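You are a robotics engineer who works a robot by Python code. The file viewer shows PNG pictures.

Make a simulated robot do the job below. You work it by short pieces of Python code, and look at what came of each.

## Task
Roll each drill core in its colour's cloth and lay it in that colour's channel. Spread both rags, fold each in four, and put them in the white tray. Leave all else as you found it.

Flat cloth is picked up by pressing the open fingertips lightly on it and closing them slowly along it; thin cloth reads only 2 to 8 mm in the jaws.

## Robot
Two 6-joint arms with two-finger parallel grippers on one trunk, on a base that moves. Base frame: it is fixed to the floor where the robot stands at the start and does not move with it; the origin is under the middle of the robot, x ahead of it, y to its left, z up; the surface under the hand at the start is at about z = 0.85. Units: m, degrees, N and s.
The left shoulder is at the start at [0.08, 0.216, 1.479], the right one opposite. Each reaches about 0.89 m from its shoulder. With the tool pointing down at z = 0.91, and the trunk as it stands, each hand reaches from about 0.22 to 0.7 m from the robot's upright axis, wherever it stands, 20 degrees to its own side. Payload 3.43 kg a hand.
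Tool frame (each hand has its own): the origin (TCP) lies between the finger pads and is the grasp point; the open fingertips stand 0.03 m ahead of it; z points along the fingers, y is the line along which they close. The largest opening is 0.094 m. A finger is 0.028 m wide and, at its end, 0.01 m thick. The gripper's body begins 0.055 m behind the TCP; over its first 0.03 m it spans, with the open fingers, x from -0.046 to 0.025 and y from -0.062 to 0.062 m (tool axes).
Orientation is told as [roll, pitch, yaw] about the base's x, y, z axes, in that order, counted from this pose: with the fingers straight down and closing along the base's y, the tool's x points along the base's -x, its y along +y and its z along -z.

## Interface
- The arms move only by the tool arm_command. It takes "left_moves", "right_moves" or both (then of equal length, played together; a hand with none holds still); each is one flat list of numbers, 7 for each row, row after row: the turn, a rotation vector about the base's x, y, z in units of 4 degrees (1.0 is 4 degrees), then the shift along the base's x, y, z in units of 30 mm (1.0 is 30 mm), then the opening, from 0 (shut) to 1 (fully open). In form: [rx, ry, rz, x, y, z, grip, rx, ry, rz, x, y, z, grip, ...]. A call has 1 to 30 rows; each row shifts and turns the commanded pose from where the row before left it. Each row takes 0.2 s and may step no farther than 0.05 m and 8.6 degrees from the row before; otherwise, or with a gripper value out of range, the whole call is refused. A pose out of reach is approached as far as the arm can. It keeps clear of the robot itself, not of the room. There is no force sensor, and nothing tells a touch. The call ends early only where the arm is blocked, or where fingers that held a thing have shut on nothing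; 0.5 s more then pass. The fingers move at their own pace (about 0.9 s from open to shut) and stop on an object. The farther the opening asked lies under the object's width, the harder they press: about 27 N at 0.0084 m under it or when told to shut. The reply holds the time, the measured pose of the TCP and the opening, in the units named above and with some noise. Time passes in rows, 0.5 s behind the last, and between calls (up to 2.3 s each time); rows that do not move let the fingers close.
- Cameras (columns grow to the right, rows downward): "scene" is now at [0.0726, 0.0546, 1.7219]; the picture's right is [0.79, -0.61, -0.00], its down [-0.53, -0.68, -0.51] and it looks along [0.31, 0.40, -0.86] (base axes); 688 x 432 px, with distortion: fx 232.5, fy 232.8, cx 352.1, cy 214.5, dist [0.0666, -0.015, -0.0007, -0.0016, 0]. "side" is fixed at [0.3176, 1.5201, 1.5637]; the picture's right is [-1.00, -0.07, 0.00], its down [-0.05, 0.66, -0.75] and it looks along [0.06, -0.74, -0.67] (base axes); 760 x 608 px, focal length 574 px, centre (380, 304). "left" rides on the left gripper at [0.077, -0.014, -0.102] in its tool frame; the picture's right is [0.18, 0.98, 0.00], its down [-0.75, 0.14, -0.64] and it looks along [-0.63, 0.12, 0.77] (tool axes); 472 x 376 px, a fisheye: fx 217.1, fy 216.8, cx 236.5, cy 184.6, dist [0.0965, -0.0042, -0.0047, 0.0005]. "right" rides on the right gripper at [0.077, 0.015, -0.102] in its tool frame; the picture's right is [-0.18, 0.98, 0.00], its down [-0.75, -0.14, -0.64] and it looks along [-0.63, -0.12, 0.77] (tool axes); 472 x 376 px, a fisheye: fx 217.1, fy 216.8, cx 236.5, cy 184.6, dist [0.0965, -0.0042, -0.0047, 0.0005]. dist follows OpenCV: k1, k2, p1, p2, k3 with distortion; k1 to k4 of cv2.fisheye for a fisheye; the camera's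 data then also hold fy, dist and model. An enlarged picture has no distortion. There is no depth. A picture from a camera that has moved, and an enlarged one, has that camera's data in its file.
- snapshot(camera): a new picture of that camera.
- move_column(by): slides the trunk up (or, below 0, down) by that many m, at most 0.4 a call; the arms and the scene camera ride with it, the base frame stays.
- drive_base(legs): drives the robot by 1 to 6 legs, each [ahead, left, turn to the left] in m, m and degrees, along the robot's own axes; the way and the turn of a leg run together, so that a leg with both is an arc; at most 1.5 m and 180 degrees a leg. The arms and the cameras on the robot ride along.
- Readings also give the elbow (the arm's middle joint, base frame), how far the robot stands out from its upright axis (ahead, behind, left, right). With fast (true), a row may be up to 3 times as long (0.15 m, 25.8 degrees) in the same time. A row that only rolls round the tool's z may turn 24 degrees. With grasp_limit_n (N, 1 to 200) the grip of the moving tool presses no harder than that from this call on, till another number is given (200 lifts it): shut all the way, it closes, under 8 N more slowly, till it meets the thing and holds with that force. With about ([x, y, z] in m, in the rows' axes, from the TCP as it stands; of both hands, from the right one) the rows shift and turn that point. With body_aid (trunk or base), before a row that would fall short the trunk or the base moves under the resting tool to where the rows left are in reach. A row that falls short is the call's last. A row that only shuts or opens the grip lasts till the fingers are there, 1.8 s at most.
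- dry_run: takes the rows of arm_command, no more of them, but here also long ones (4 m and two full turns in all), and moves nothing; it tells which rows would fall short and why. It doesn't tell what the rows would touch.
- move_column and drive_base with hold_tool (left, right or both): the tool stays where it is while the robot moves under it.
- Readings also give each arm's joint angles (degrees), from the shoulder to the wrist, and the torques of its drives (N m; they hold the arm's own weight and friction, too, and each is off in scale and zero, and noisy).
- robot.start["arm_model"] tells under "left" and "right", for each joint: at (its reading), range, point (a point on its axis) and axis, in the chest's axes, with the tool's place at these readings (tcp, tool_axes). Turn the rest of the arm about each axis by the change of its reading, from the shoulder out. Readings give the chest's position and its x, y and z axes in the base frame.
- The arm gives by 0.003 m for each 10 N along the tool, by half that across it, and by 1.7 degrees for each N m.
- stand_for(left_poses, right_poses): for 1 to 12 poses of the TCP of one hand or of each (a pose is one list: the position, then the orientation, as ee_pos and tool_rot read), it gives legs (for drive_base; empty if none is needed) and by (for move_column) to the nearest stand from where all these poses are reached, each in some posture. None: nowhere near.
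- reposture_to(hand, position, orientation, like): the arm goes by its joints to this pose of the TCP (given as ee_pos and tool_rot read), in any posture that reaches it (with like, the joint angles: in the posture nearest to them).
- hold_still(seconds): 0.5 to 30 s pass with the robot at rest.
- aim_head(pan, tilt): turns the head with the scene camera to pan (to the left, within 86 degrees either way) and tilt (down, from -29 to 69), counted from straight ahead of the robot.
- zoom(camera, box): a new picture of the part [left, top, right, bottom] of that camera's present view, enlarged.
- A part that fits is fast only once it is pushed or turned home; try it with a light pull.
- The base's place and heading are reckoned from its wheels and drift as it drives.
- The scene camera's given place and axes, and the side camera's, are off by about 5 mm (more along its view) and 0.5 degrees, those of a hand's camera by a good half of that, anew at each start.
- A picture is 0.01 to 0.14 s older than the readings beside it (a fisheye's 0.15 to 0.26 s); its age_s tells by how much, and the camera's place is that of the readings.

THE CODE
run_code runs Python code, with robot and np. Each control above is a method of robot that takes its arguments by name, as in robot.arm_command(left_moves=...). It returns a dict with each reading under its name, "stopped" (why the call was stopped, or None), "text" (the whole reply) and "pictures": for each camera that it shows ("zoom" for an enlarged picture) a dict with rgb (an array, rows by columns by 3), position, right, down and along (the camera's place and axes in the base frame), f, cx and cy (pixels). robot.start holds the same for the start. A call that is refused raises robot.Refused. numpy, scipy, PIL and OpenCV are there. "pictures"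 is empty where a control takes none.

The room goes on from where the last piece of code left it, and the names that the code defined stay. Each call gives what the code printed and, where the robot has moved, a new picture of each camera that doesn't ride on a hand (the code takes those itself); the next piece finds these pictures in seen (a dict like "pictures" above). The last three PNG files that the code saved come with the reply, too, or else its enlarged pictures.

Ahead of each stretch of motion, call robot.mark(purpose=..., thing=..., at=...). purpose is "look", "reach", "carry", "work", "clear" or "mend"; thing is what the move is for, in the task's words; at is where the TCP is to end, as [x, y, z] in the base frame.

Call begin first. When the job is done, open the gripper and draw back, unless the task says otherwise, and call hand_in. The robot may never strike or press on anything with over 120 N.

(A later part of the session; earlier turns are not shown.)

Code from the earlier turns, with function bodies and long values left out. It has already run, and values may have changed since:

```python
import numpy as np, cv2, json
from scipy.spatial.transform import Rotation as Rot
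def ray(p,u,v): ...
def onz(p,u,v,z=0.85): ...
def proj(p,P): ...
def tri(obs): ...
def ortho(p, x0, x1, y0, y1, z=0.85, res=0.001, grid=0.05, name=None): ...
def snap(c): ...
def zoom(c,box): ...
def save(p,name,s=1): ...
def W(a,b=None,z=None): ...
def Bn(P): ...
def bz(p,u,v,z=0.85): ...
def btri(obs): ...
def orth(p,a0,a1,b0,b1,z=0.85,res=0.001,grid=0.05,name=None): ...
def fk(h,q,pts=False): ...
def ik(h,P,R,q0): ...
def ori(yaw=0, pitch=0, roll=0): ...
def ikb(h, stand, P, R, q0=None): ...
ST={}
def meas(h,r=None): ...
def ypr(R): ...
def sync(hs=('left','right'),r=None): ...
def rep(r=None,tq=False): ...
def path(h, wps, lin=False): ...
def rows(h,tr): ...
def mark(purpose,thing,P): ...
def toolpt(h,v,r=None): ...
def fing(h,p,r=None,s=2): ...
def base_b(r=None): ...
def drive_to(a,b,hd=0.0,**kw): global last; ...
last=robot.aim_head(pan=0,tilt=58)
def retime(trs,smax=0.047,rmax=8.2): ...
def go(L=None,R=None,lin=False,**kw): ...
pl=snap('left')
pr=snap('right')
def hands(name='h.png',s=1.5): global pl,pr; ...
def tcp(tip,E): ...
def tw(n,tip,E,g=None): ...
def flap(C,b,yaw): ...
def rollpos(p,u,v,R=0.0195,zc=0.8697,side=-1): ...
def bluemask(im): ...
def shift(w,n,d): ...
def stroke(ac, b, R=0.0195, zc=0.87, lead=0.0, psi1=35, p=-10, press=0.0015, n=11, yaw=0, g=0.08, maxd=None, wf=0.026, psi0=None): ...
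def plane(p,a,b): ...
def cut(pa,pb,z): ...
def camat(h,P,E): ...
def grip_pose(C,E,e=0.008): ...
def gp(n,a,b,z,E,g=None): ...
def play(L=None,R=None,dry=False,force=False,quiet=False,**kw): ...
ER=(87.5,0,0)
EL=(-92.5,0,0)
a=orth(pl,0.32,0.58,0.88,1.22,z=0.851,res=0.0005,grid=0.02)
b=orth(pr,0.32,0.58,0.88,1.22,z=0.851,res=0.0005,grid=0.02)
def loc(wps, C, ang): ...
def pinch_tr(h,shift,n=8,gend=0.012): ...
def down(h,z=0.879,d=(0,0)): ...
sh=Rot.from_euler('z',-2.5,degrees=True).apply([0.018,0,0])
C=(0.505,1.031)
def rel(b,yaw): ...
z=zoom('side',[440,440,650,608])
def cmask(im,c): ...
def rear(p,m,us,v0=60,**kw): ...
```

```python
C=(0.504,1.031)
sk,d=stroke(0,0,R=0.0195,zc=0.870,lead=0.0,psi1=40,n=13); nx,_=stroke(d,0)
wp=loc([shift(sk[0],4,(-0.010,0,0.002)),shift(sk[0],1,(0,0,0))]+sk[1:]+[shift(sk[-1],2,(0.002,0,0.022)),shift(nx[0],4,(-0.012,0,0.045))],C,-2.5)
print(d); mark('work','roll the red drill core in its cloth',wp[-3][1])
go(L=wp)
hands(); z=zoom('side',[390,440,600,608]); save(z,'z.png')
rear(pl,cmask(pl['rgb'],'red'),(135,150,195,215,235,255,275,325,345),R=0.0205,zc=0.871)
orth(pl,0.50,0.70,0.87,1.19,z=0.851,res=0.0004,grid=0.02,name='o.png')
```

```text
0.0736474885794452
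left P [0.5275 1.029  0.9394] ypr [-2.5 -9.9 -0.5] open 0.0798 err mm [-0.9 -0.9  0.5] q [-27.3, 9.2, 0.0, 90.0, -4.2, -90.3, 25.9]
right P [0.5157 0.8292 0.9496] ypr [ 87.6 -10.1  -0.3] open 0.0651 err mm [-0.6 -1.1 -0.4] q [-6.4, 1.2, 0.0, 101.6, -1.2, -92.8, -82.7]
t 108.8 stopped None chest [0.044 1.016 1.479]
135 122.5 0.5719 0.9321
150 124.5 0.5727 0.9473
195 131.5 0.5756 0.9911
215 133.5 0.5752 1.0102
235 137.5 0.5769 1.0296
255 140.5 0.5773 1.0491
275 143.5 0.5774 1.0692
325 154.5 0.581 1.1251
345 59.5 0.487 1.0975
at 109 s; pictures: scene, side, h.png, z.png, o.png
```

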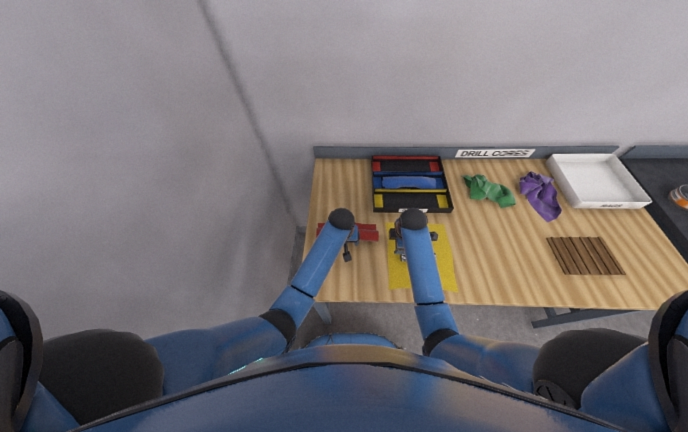

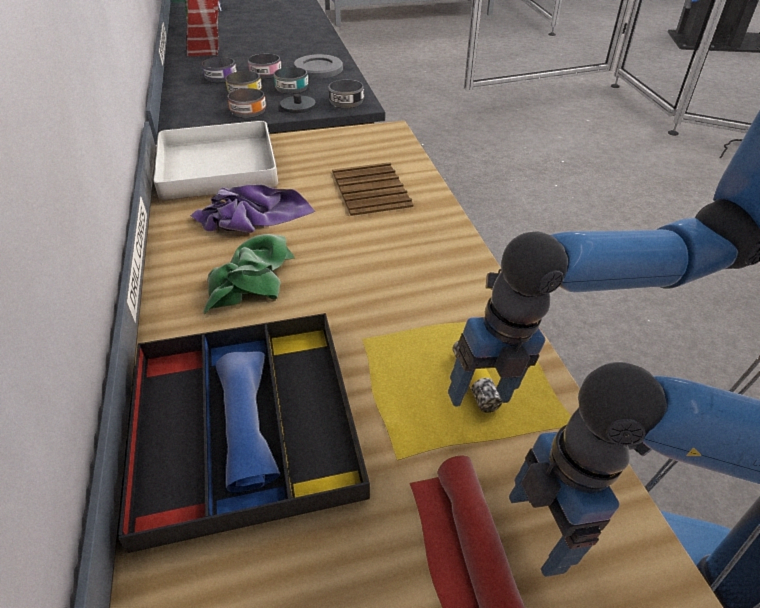

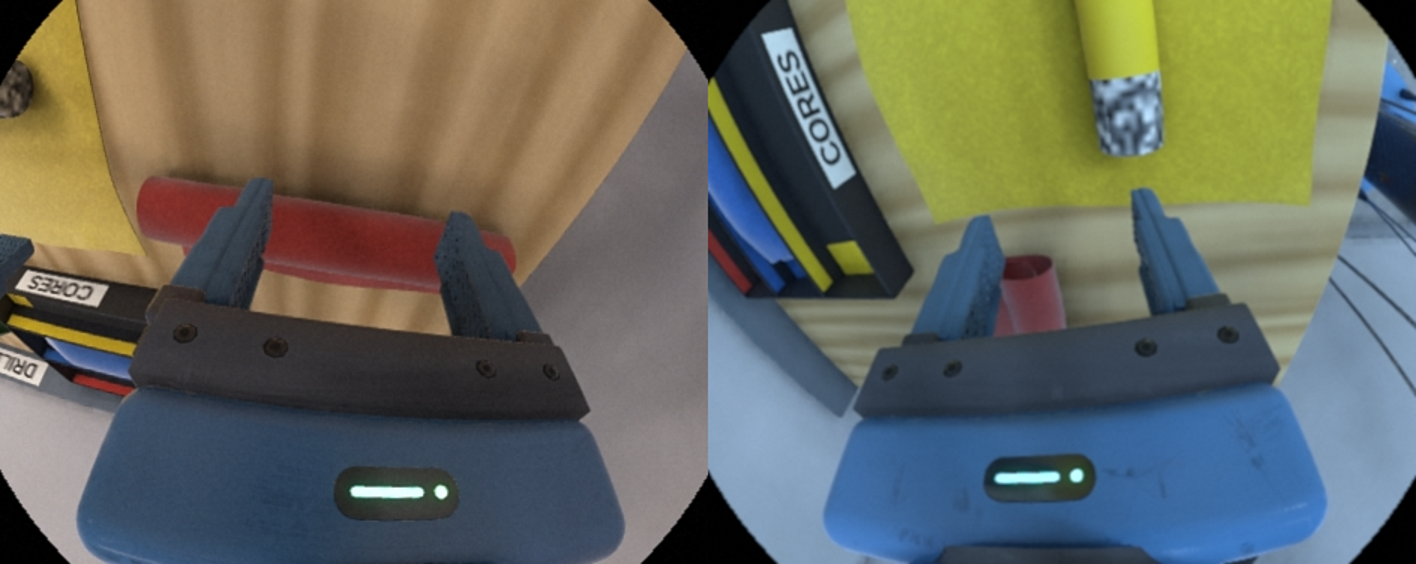

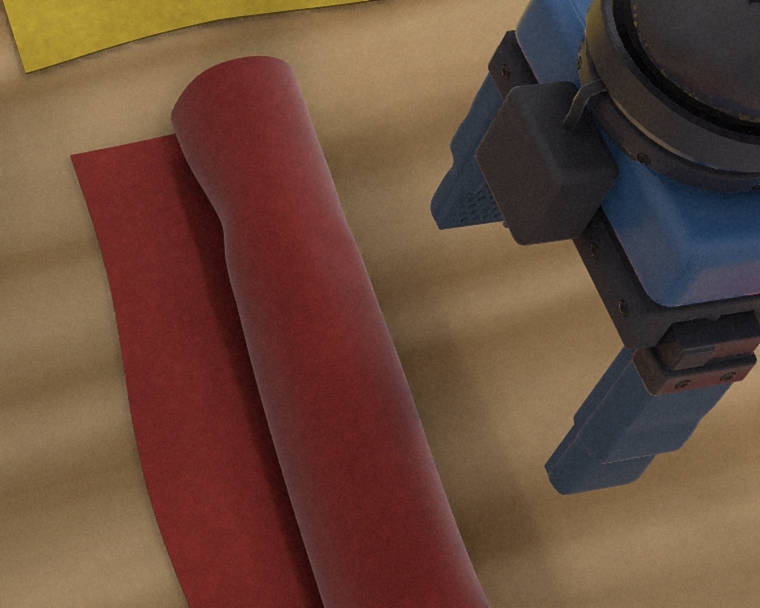

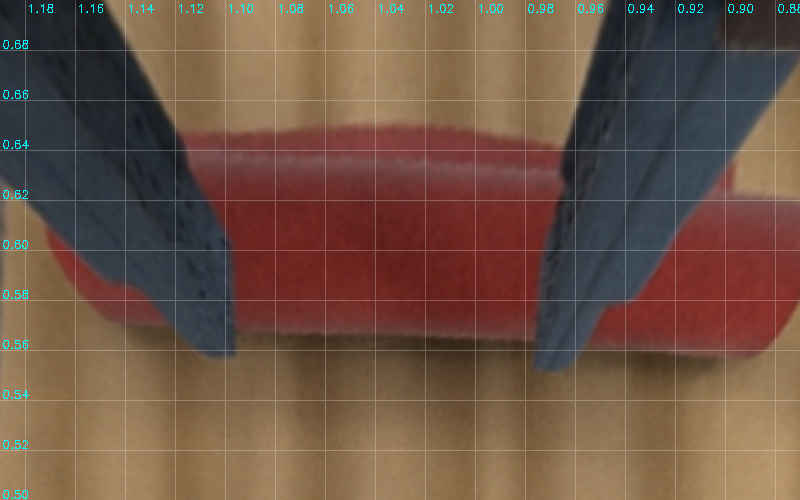

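```python
C=(0.580,1.028)
sk,d=stroke(0,0,R=0.020,zc=0.8705,lead=0.002,psi1=42,n=13,p=-12)
wp=loc([shift(sk[0],4,(-0.012,0,0.002)),shift(sk[0],1,(0,0,0))]+sk[1:]+[shift(sk[-1],2,(-0.002,0,0.024))],C,-2.5)
print(d); mark('work','roll the red drill core in its cloth',wp[-2][1])
go(L=wp)
hands(); z=zoom('side',[350,440,560,608]); save(z,'z.png')
def both(p,m,us,v0=5,v1=150,**kw):
    for u in us:
        v=np.argmax(m[v0:v1,u])+v0; v2=v+np.argmin(m[v:v1,u]); print(u,*rollpos(p,u,v-.5,**kw),*rollpos(p,u,v2-.5,side=1,**kw))
both(pl,cmask(pl['rgb'],'red'),(110,150,195,235,275,310,345,370),R=0.021,zc=0.871)
```

```text
0.0782654824574367
left P [0.6746 1.0225 0.94  ] ypr [ -2.5 -11.8  -0.5] open 0.0798 err mm [-0.4 -1.4 -0.3] q [-20.8, 33.2, 0.0, 53.5, -4.1, -75.6, 20.4]
right P [0.5154 0.8293 0.9498] ypr [ 87.6 -10.1  -0.3] open 0.0651 err mm [-0.9 -1.  -0.2] q [-6.4, 1.2, 0.0, 101.6, -1.2, -92.8, -82.7]
t 113.7 stopped None chest [0.043 1.016 1.479]
110 0.6482 0.9191 0.6569 0.918
150 0.6527 0.9505 0.6621 0.9521
195 0.6558 0.9841 0.6637 0.9885
235 0.6545 1.0131 0.6657 1.0204
275 0.6524 1.042 0.667 1.0533
310 0.6583 1.0714 0.6672 1.0841
345 0.6591 1.1027 0.6141 1.0942
370 0.6588 1.1274 0.6578 1.1407
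at 114 s; pictures: scene, side, h.png, z.png
```

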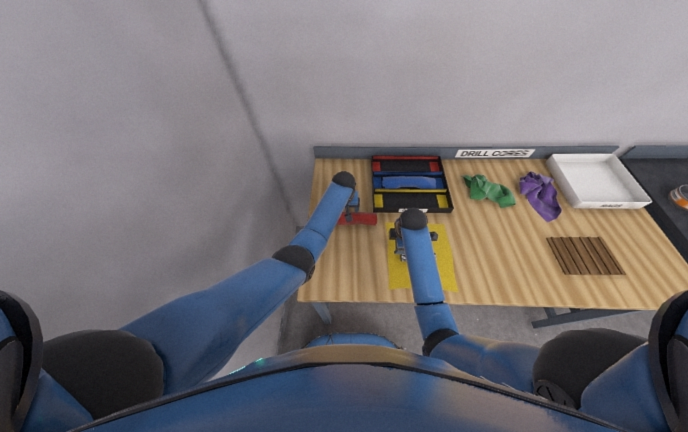

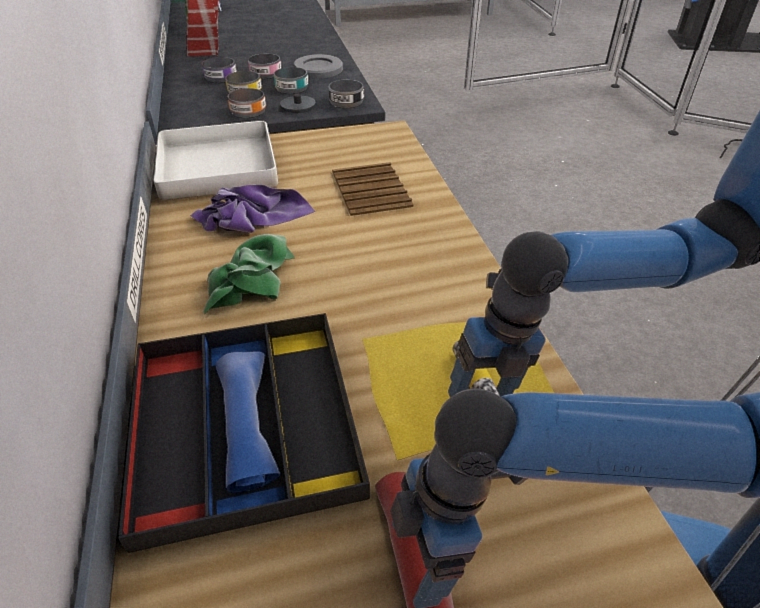

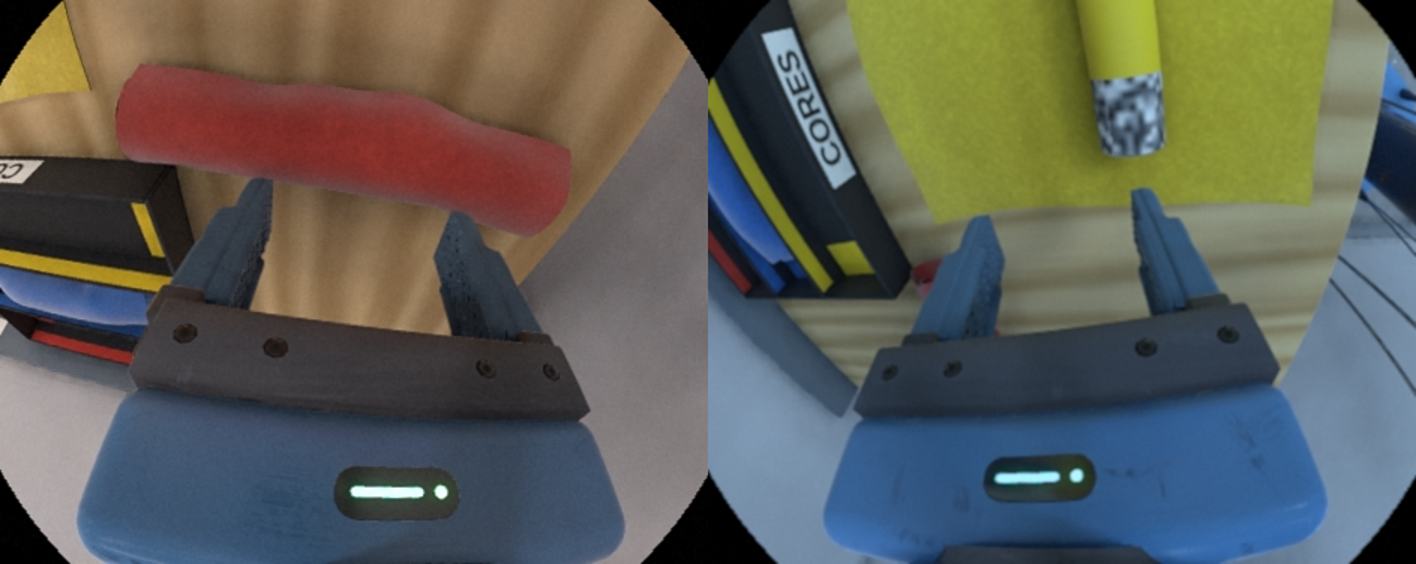

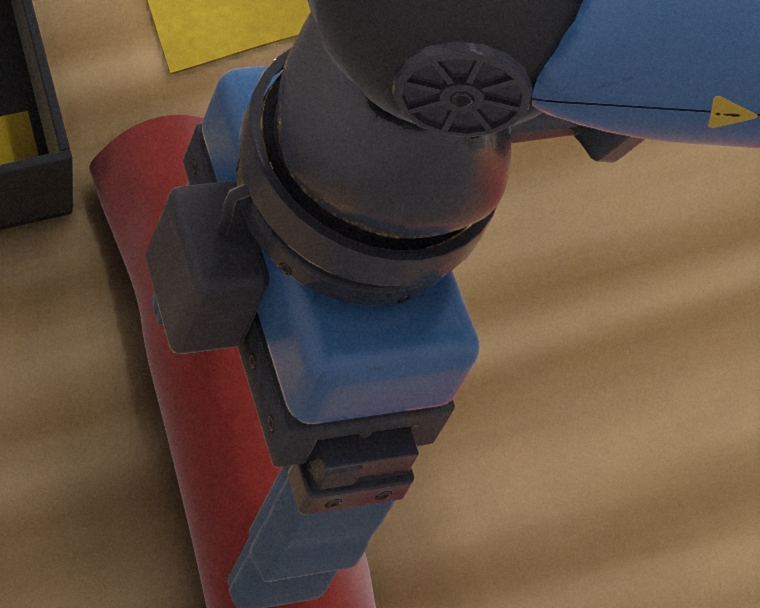

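```python
sc=snap('scene'); print('foot',bz(sc,330,322,0.04),bz(sc,322,322,0.04))
E=(87.5,-17,0); G=grip_pose((0.664,1.024,0.871),E); u=ori(*E)[:,2]
mark('reach','red roll',G)
Rw=[(3,(0.53,0.84,0.955),None,None),(6,G-0.05*u+[0,-0.02,0],E,0.066),(2,G-0.028*u,E,None),(3,G,E,None),(1,G,E,0.0),(3,G,E,0.0)]
Lw=[(3,(0.63,1.10,0.98),None,None),(8,(0.47,1.17,1.06),(-50,-18,0),0.044)]
go(Lw,Rw)
hands(); z=zoom('side',[330,420,560,608]); save(z,'z.png')
for hd,cz in ((25,1.36),(30,1.37),(35,1.38)):
    print(hd,cz,[ikb('right',(0.12,0.87,cz,hd),grip_pose((a,0.745,z),E),ori(*E)) for a,z in ((0.982,0.91),(0.96,0.875),(0.8,0.96))])
```

```text
foot [0.3705 1.1525 0.04  ] [0.3721 1.2048 0.04  ]
left P [0.4702 1.1688 1.0595] ypr [-49.7 -17.8   0.1] open 0.0437 err mm [ 0.2 -1.2 -0.5] q [-11.0, -6.2, 0.0, 128.9, -3.9, -105.3, -39.1]
right P [0.6571 1.0228 0.8914] ypr [ 87.4 -17.    0. ] open 0.0406 err mm [-0.4 -1.2 -0.6] q [-26.5, 32.6, 0.0, 44.8, -8.0, -62.0, -59.4]
t 119.0 stopped None chest [0.044 1.016 1.479]
25 1.36 [(array([ 22.,  55.,   0.,  31.,  -1., -70., -84.]), np.float64(0.0)), (array([ 22.,  49.,   0.,  38.,  -1., -70., -84.]), np.float64(0.0)), (array([  20.,   21.,    0.,  102.,   -1., -106.,  -83.]), np.float64(0.0))]
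30 1.37 [(array([ 28.,  50.,   0.,  40.,  -1., -73., -85.]), np.float64(0.0)), (array([ 28.,  45.,   0.,  44.,  -1., -71., -85.]), np.float64(0.0)), (array([  27.,   18.,    0.,  104.,   -1., -105.,  -85.]), np.float64(0.0))]
35 1.38 [(array([ 34.,  46.,   0.,  45.,  -0., -74., -87.]), np.float64(0.0)), (array([ 34.,  41.,   0.,  48.,  -0., -72., -87.]), np.float64(0.0)), (array([  34.,   16.,    0.,  106.,   -0., -105.,  -87.]), np.float64(0.0))]
at 119 s; pictures: scene, side, h.png, z.png
```

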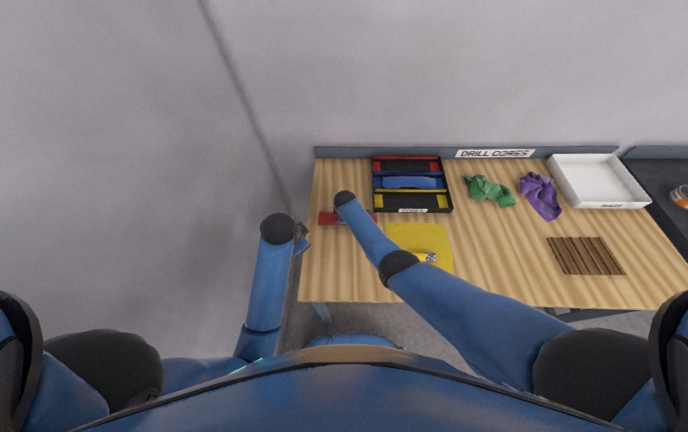

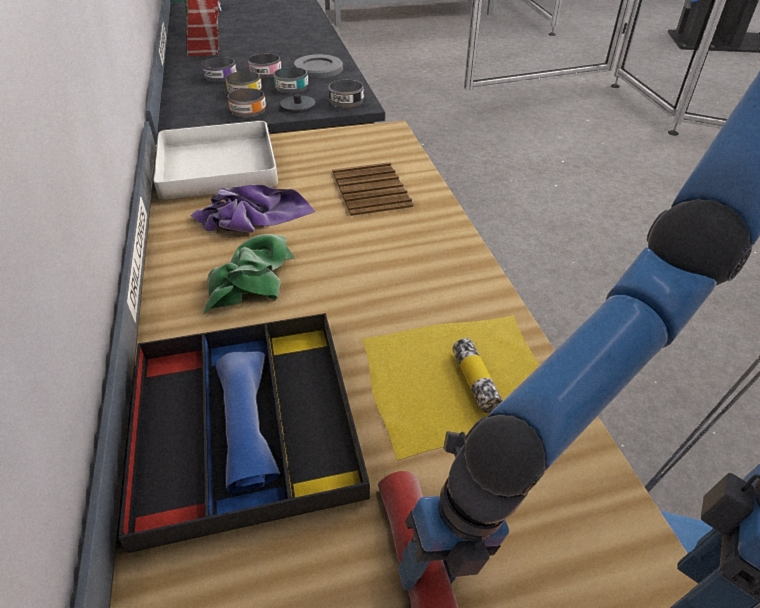

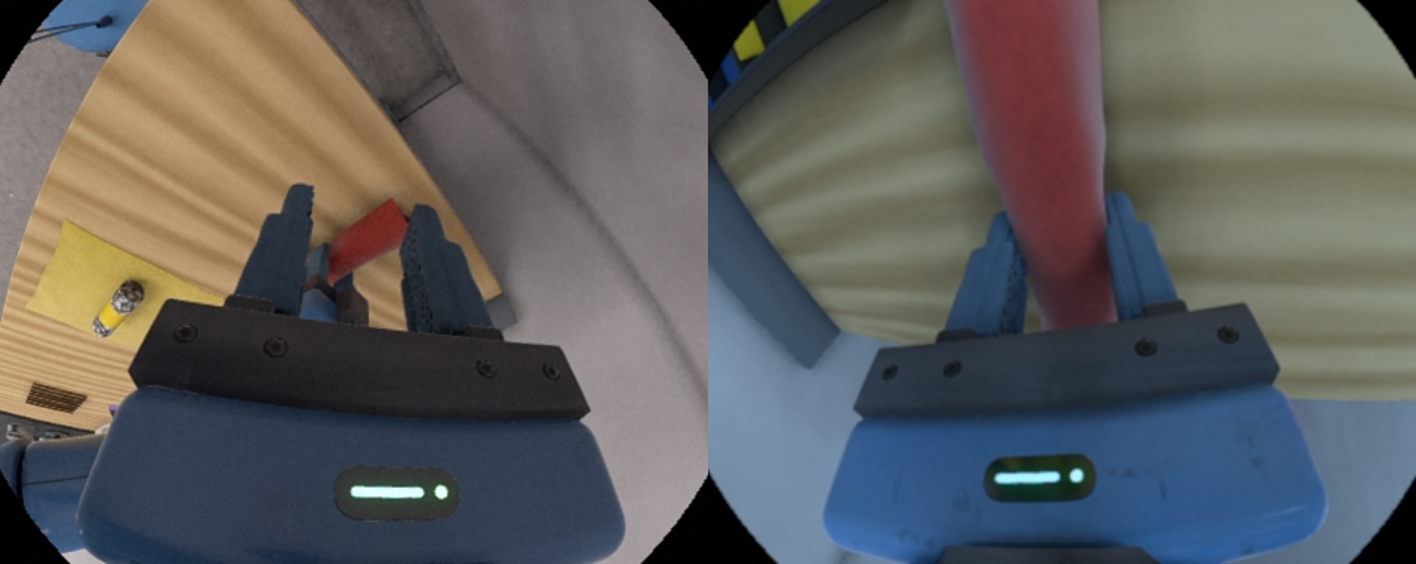

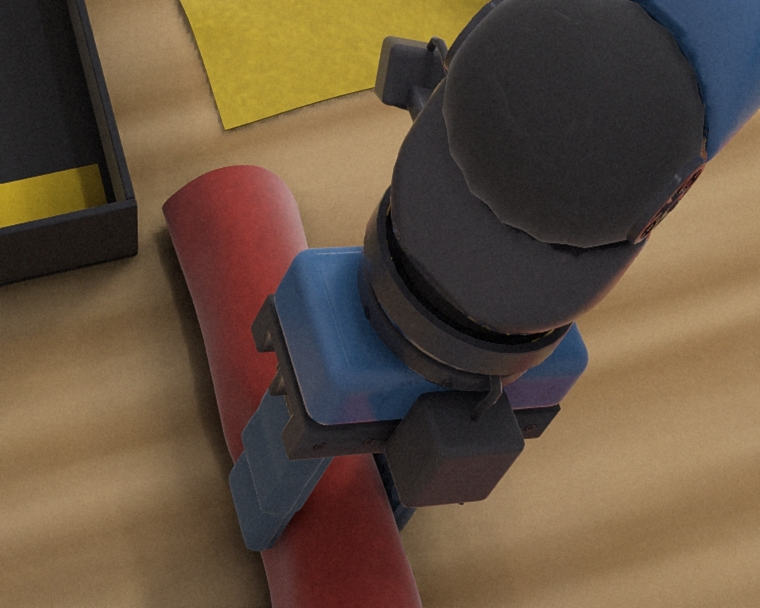

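```python
mark('carry','red roll',(0.953,0.745,0.897))
go(R=[(3,G+[-0.005,-0.003,0.055],None,None),(5,(0.68,0.88,1.02),None,None),(2,(0.70,0.83,1.04),None,None)])
drive_to(0.115,0.85,28,hold_tool='right')
go(R=[(6,(0.93,0.745,1.085),None,None)])
last=robot.move_column(by=-0.115); sync(); rep()
hands(); zh=zoom('scene',[330,90,600,290]); save(zh,'z.png')
a=orth(zh,0.66,1.06,0.52,0.97,z=0.89,res=0.0007,grid=0.02); b=orth(pr,0.66,1.06,0.52,0.97,z=0.89,res=0.0007,grid=0.02); save(np.hstack([a,b]),'o.png')
```

```text
left P [0.47   1.1689 1.06  ] ypr [-49.7 -17.8   0.1] open 0.0437 err mm [-0.  -1.1 -0. ] q [-11.0, -6.2, 0.0, 129.0, -3.9, -105.4, -39.1]
right P [0.6995 0.8288 1.0403] ypr [ 87.4 -16.9   0.1] open 0.0406 err mm [-0.5 -1.2  0.3] q [-4.6, 28.8, 0.0, 78.3, -0.8, -90.1, -84.2]
t 121.6 stopped None chest [0.044 1.016 1.479]
left P [0.4077 1.1982 1.06  ] ypr [-19.2 -15.4   9. ] open 0.0437 err mm [0. 0. 0.] q [-11.0, -6.2, 0.0, 129.0, -3.9, -105.4, -39.1]
right P [0.6971 0.8371 1.0405] ypr [ 87.9 -17.1   0.1] open 0.0406 err mm [0. 0. 0.] q [7.3, 6.6, 0.0, 110.8, -6.0, -101.2, -69.1]
t 126.4 stopped None chest [0.112 0.856 1.479]
base [ 0.1119  0.856  28.    ]
left P [0.4082 1.1975 1.06  ] ypr [-19.2 -15.4   9. ] open 0.0437 err mm [ 0.5 -0.7  0. ] q [-11.0, -6.2, 0.0, 129.0, -3.9, -105.4, -39.1]
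right P [0.9304 0.7437 1.0848] ypr [ 87.9 -17.1   0.2] open 0.0406 err mm [ 0.4 -1.3 -0.2] q [24.0, 42.2, 0.0, 62.7, -1.0, -87.8, -84.0]
t 128.3 stopped None chest [0.112 0.855 1.479]
left P [0.4084 1.1972 0.9458] ypr [-19.2 -15.4   9. ] open 0.0437 err mm [0. 0. 0.] q [-11.1, -6.1, 0.0, 129.1, -4.0, -105.5, -39.0]
right P [0.9309 0.7443 0.9703] ypr [ 87.9 -17.1   0.1] open 0.0406 err mm [0. 0. 0.] q [24.0, 42.3, 0.0, 62.6, -1.1, -87.8, -84.0]
t 130.3 stopped None chest [0.112 0.855 1.364]
at 130 s; pictures: scene, side, h.png, z.png, o.png
```

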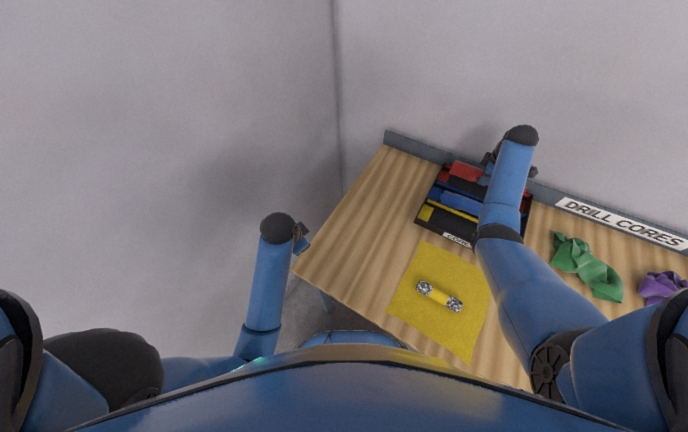

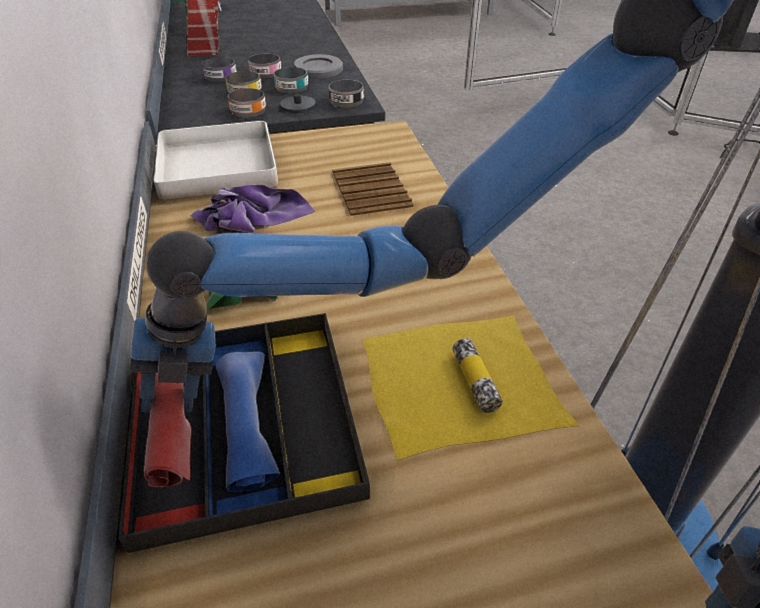

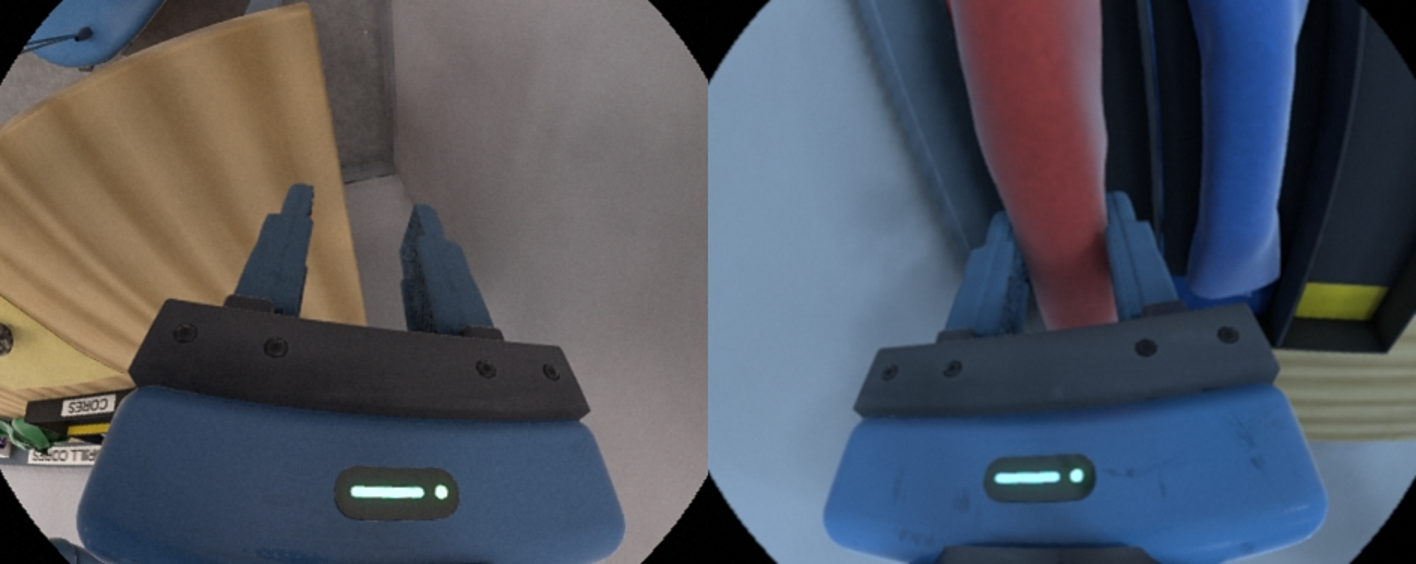

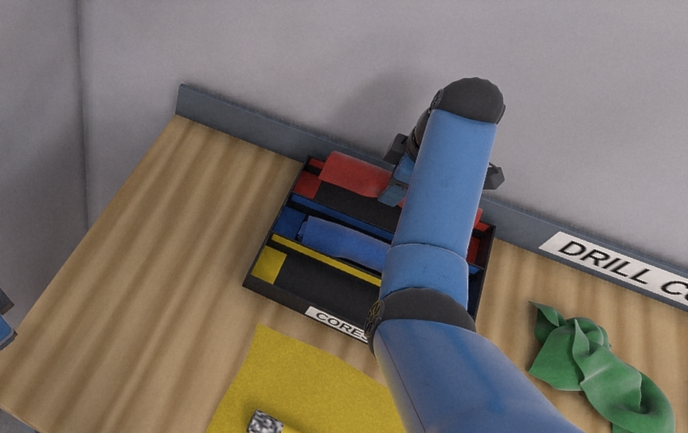

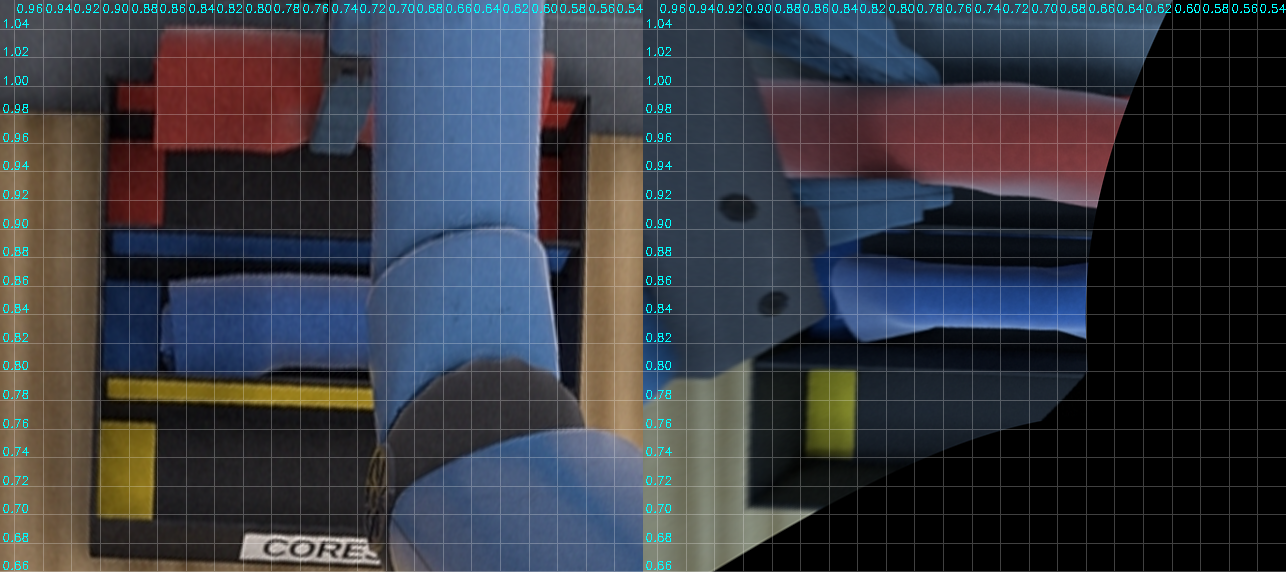

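```python
E=(88,-16,0)
mark('carry','red roll',grip_pose((0.953,0.729,0.8745),E))
Rw=[gp(3,0.962,0.729,0.912,E),gp(2,0.963,0.729,0.892,E),gp(3,0.953,0.729,0.8745,E)]
go(R=Rw,quiet=True); rep(tq=True)
z=zoom('side',[90,340,290,540]); save(z,'z.png')
G=Rw[-1][1]; u=ori(*E)[:,2]
mark('clear','red roll',(0.80,0.70,0.98))
go(R=[(2,G,E,0.051),(1,G,E,None),(2,G-0.018*u,E,None),(2,G-0.018*u+[0,0,0.035],E,None),(4,(0.80,0.68,0.965),None,0.044)])
z=zoom('side',[90,330,300,550]); save(z,'z2.png'); hands()
```

```text
left P [0.4082 1.1973 0.9453] ypr [-19.2 -15.4   9. ] open 0.0437 err mm [-0.2  0.1 -0.5] q [-11.1, -6.1, 0.0, 129.0, -4.0, -105.4, -39.0] tq [-0.15, 7.84, -0.26, 4.76, -0.18, 0.46, 0.01]
right P [0.9465 0.7292 0.8958] ypr [ 87.9 -16.2  -0.2] open 0.0406 err mm [-0.4  0.2  0.2] q [25.4, 47.0, 0.0, 40.6, -1.0, -71.3, -85.2] tq [-0.35, 23.46, -0.6, 7.55, 0.11, 0.41, -0.04]
t 132.4 stopped None chest [0.112 0.855 1.364]
left P [0.4082 1.1973 0.9452] ypr [-19.2 -15.4   9. ] open 0.0437 err mm [-0.2  0.1 -0.6] q [-11.1, -6.1, 0.0, 129.0, -4.0, -105.4, -39.0]
right P [0.7987 0.6802 0.9648] ypr [ 87.8 -15.8   0. ] open 0.0455 err mm [-1.3  0.2 -0.2] q [30.9, 21.0, 0.0, 98.4, 0.8, -103.6, -90.4]
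t 135.9 stopped None chest [0.112 0.855 1.364]
at 136 s; pictures: scene, side, z.png, z2.png, h.png
```

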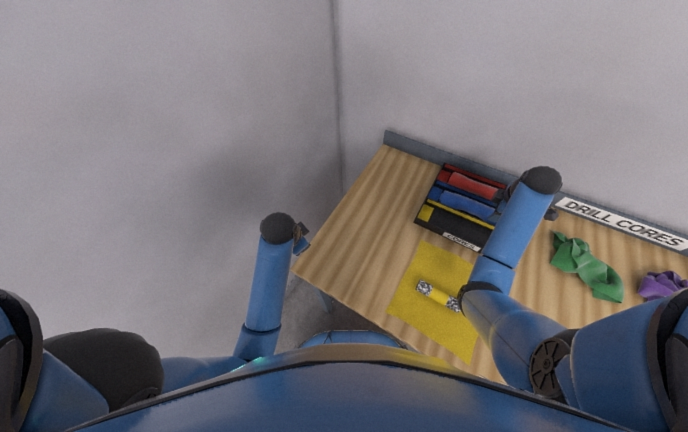

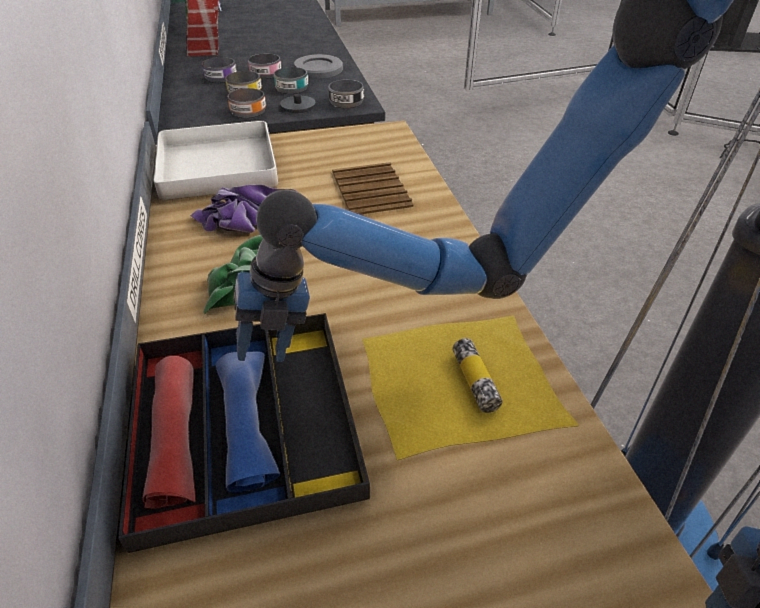

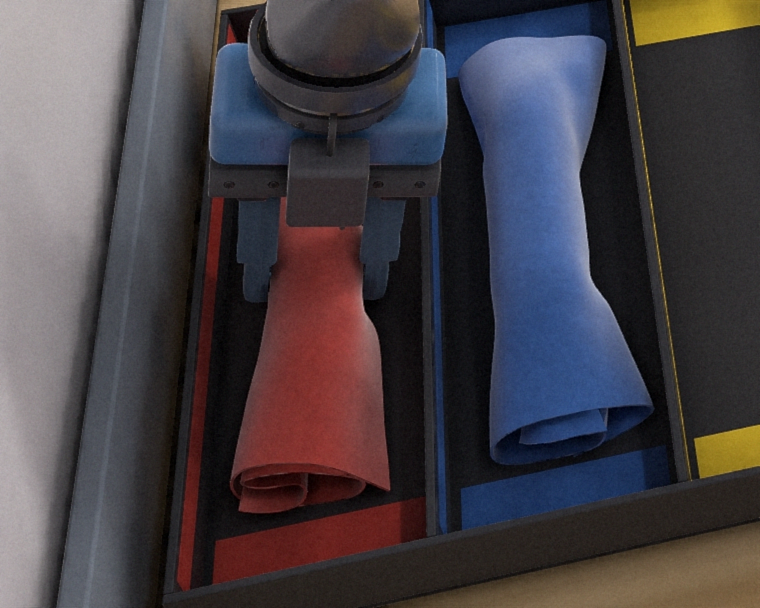

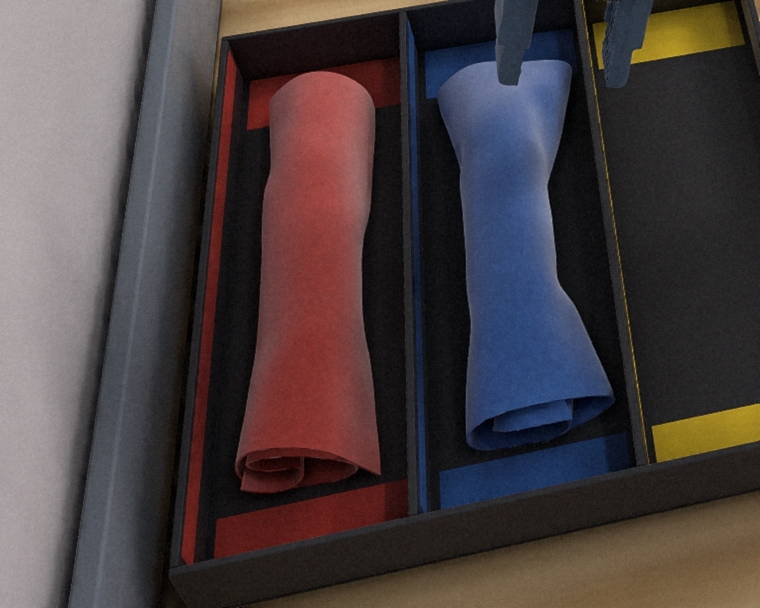

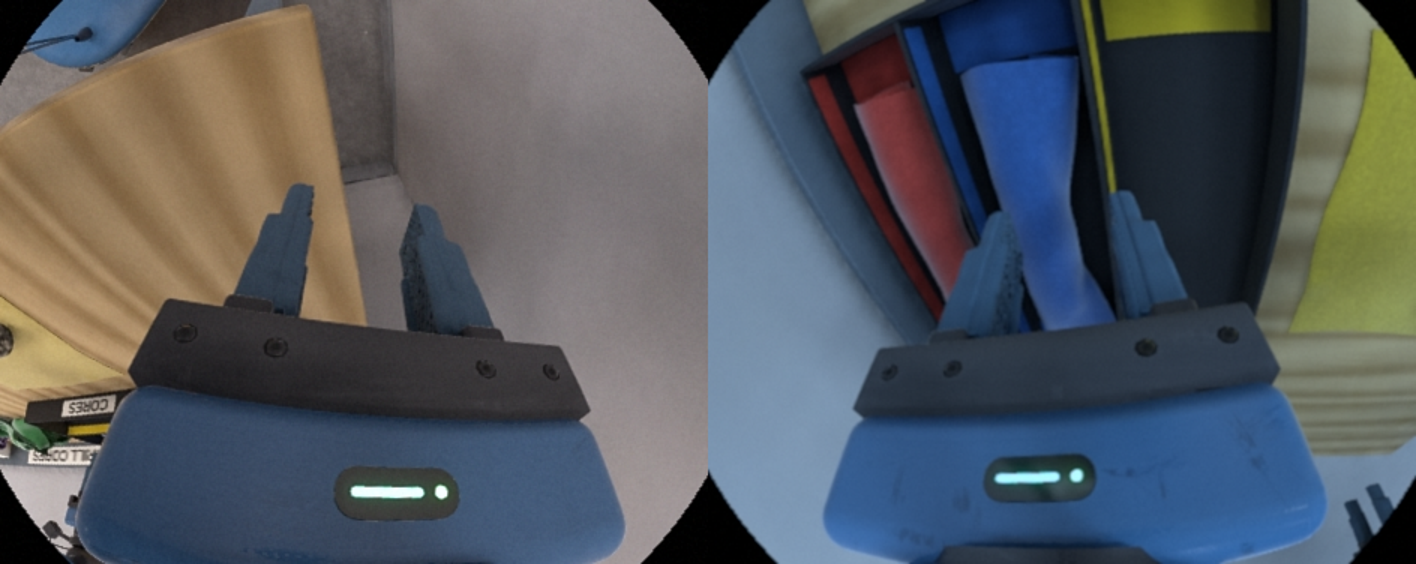

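```python
mark('reach','near edge of the yellow cloth',(0.395,0.73,0.88))
last=robot.move_column(by=0.115); sync()
drive_to(0.04,0.73,-2)
hands(); zh=zoom('scene',[280,190,430,320]); b=orth(zh,0.3,0.72,0.55,0.92,z=0.851,res=0.0007,grid=0.02); a=orth(pl,0.30,0.72,0.55,0.92,z=0.851,res=0.0007,grid=0.02); save(np.hstack([b,a]),'o.png')
```

```text
left P [0.4706 0.877  1.0606] ypr [-51.  -17.8  -0.2] open 0.0437 err mm [0. 0. 0.] q [-10.9, -6.2, 0.0, 128.9, -3.9, -105.3, -39.1]
right P [0.544  0.2325 1.0797] ypr [ 56.3 -13.7  -8.3] open 0.0455 err mm [0. 0. 0.] q [30.8, 20.9, 0.0, 98.5, 0.7, -103.4, -90.4]
t 140.3 stopped None chest [0.041 0.732 1.479]
base [ 0.0411  0.7315 -2.2   ]
at 140 s; pictures: scene, side, h.png, o.png
```

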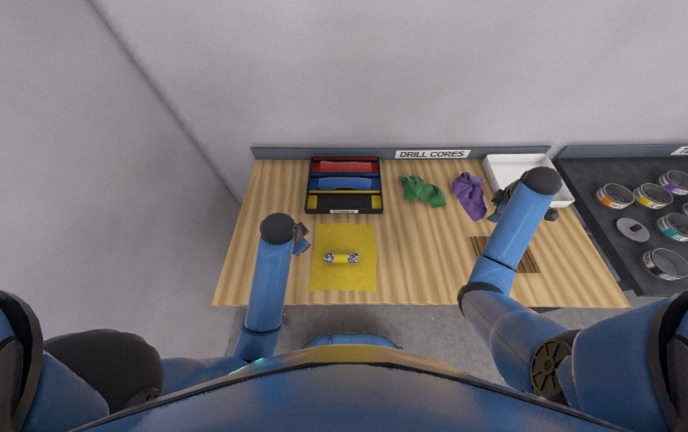

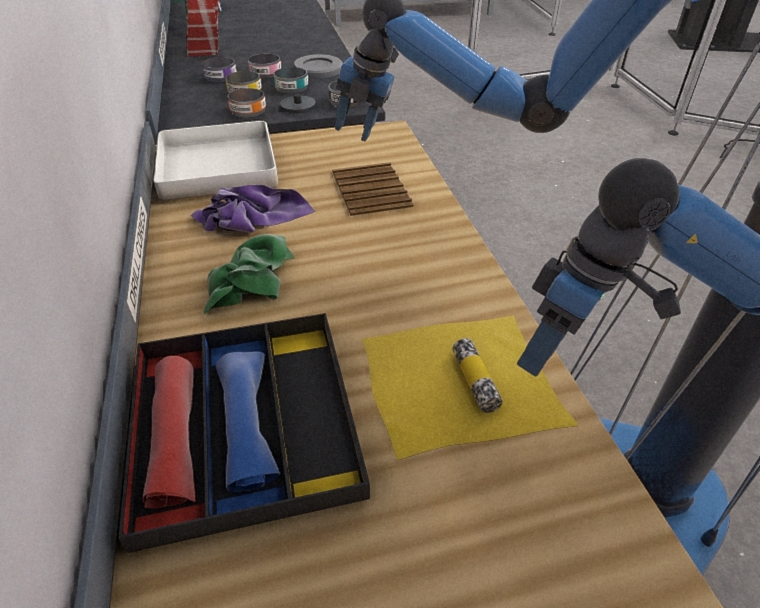

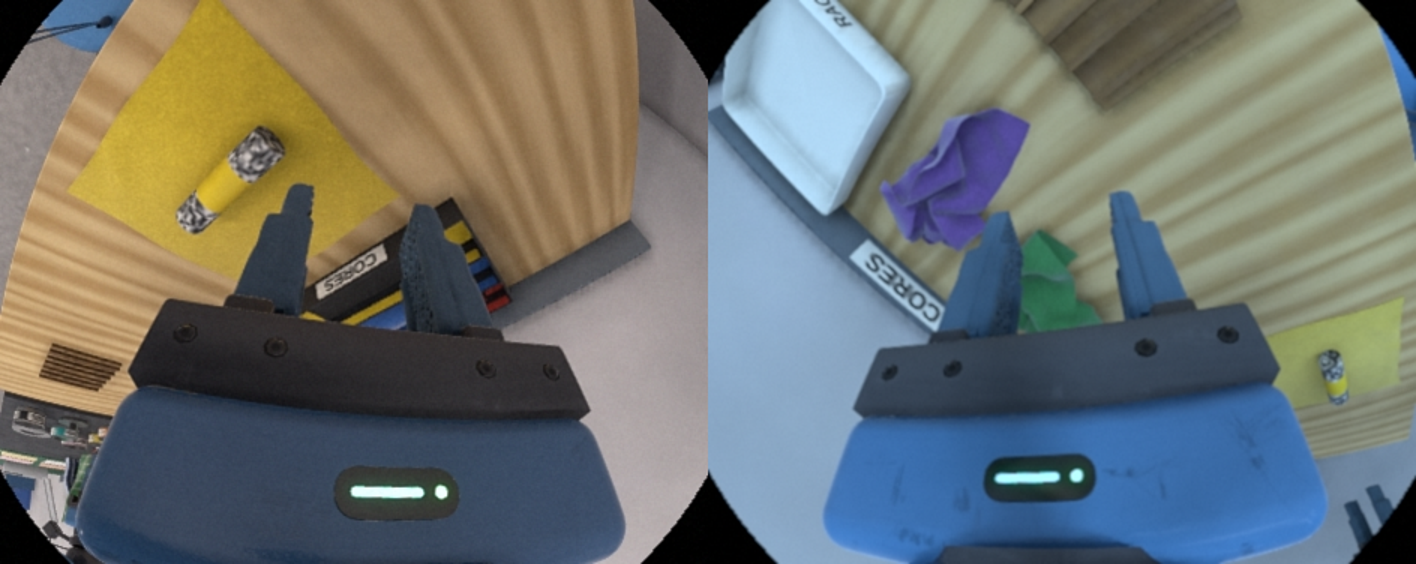

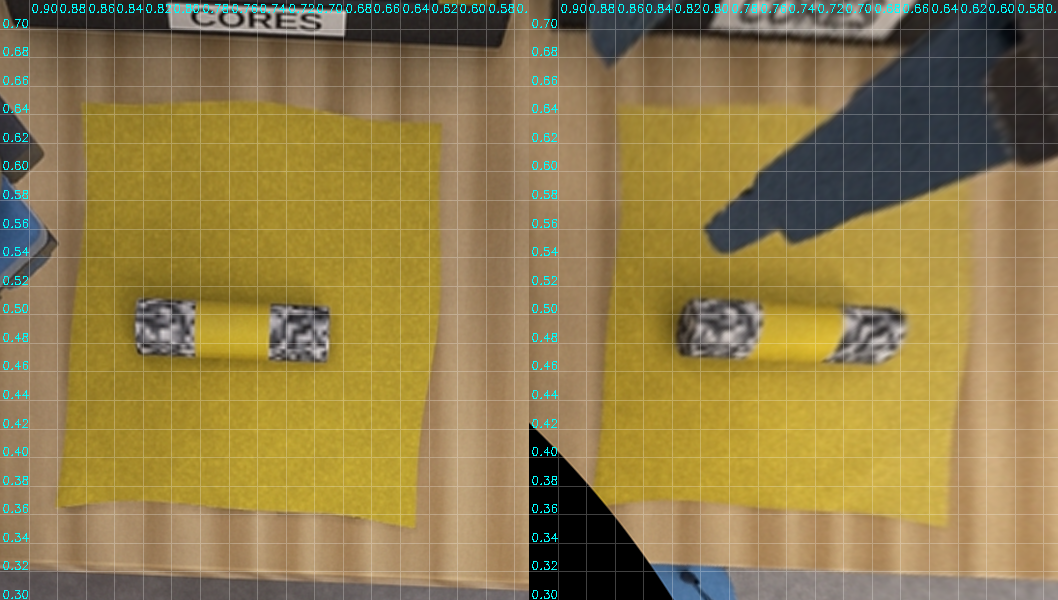

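```python
ER=(87.7,0,0); EL=(-92.3,0,0)
go([(7,(0.415,0.845,0.94),(-88,-2,0),None),(5,(0.400,0.838,0.897),EL,0.044)],
   [(9,(0.405,0.63,0.94),(85,-1,0),0.044),(3,(0.389,0.668,0.897),ER,0.044)])
hands()
a=orth(pl,0.31,0.57,0.59,0.93,z=0.851,res=0.0005,grid=0.02); b=orth(pr,0.31,0.57,0.59,0.93,z=0.851,res=0.0005,grid=0.02)
save(np.hstack([a,b]),'o.png')
```

```text
left P [0.4015 0.8392 0.8962] ypr [-92.1  -0.1  -0. ] open 0.0437 err mm [ 1.5  1.2 -0.8] q [-19.1, -10.5, 0.0, 104.6, 0.0, -94.0, -70.5]
right P [0.3906 0.669  0.8961] ypr [87.7  0.  -0.3] open 0.0455 err mm [ 1.6  1.  -0.9] q [-31.7, -6.1, 0.0, 100.4, -0.3, -94.4, -58.4]
t 144.0 stopped None chest [0.043 0.734 1.479]
at 144 s; pictures: scene, side, h.png, o.png
```

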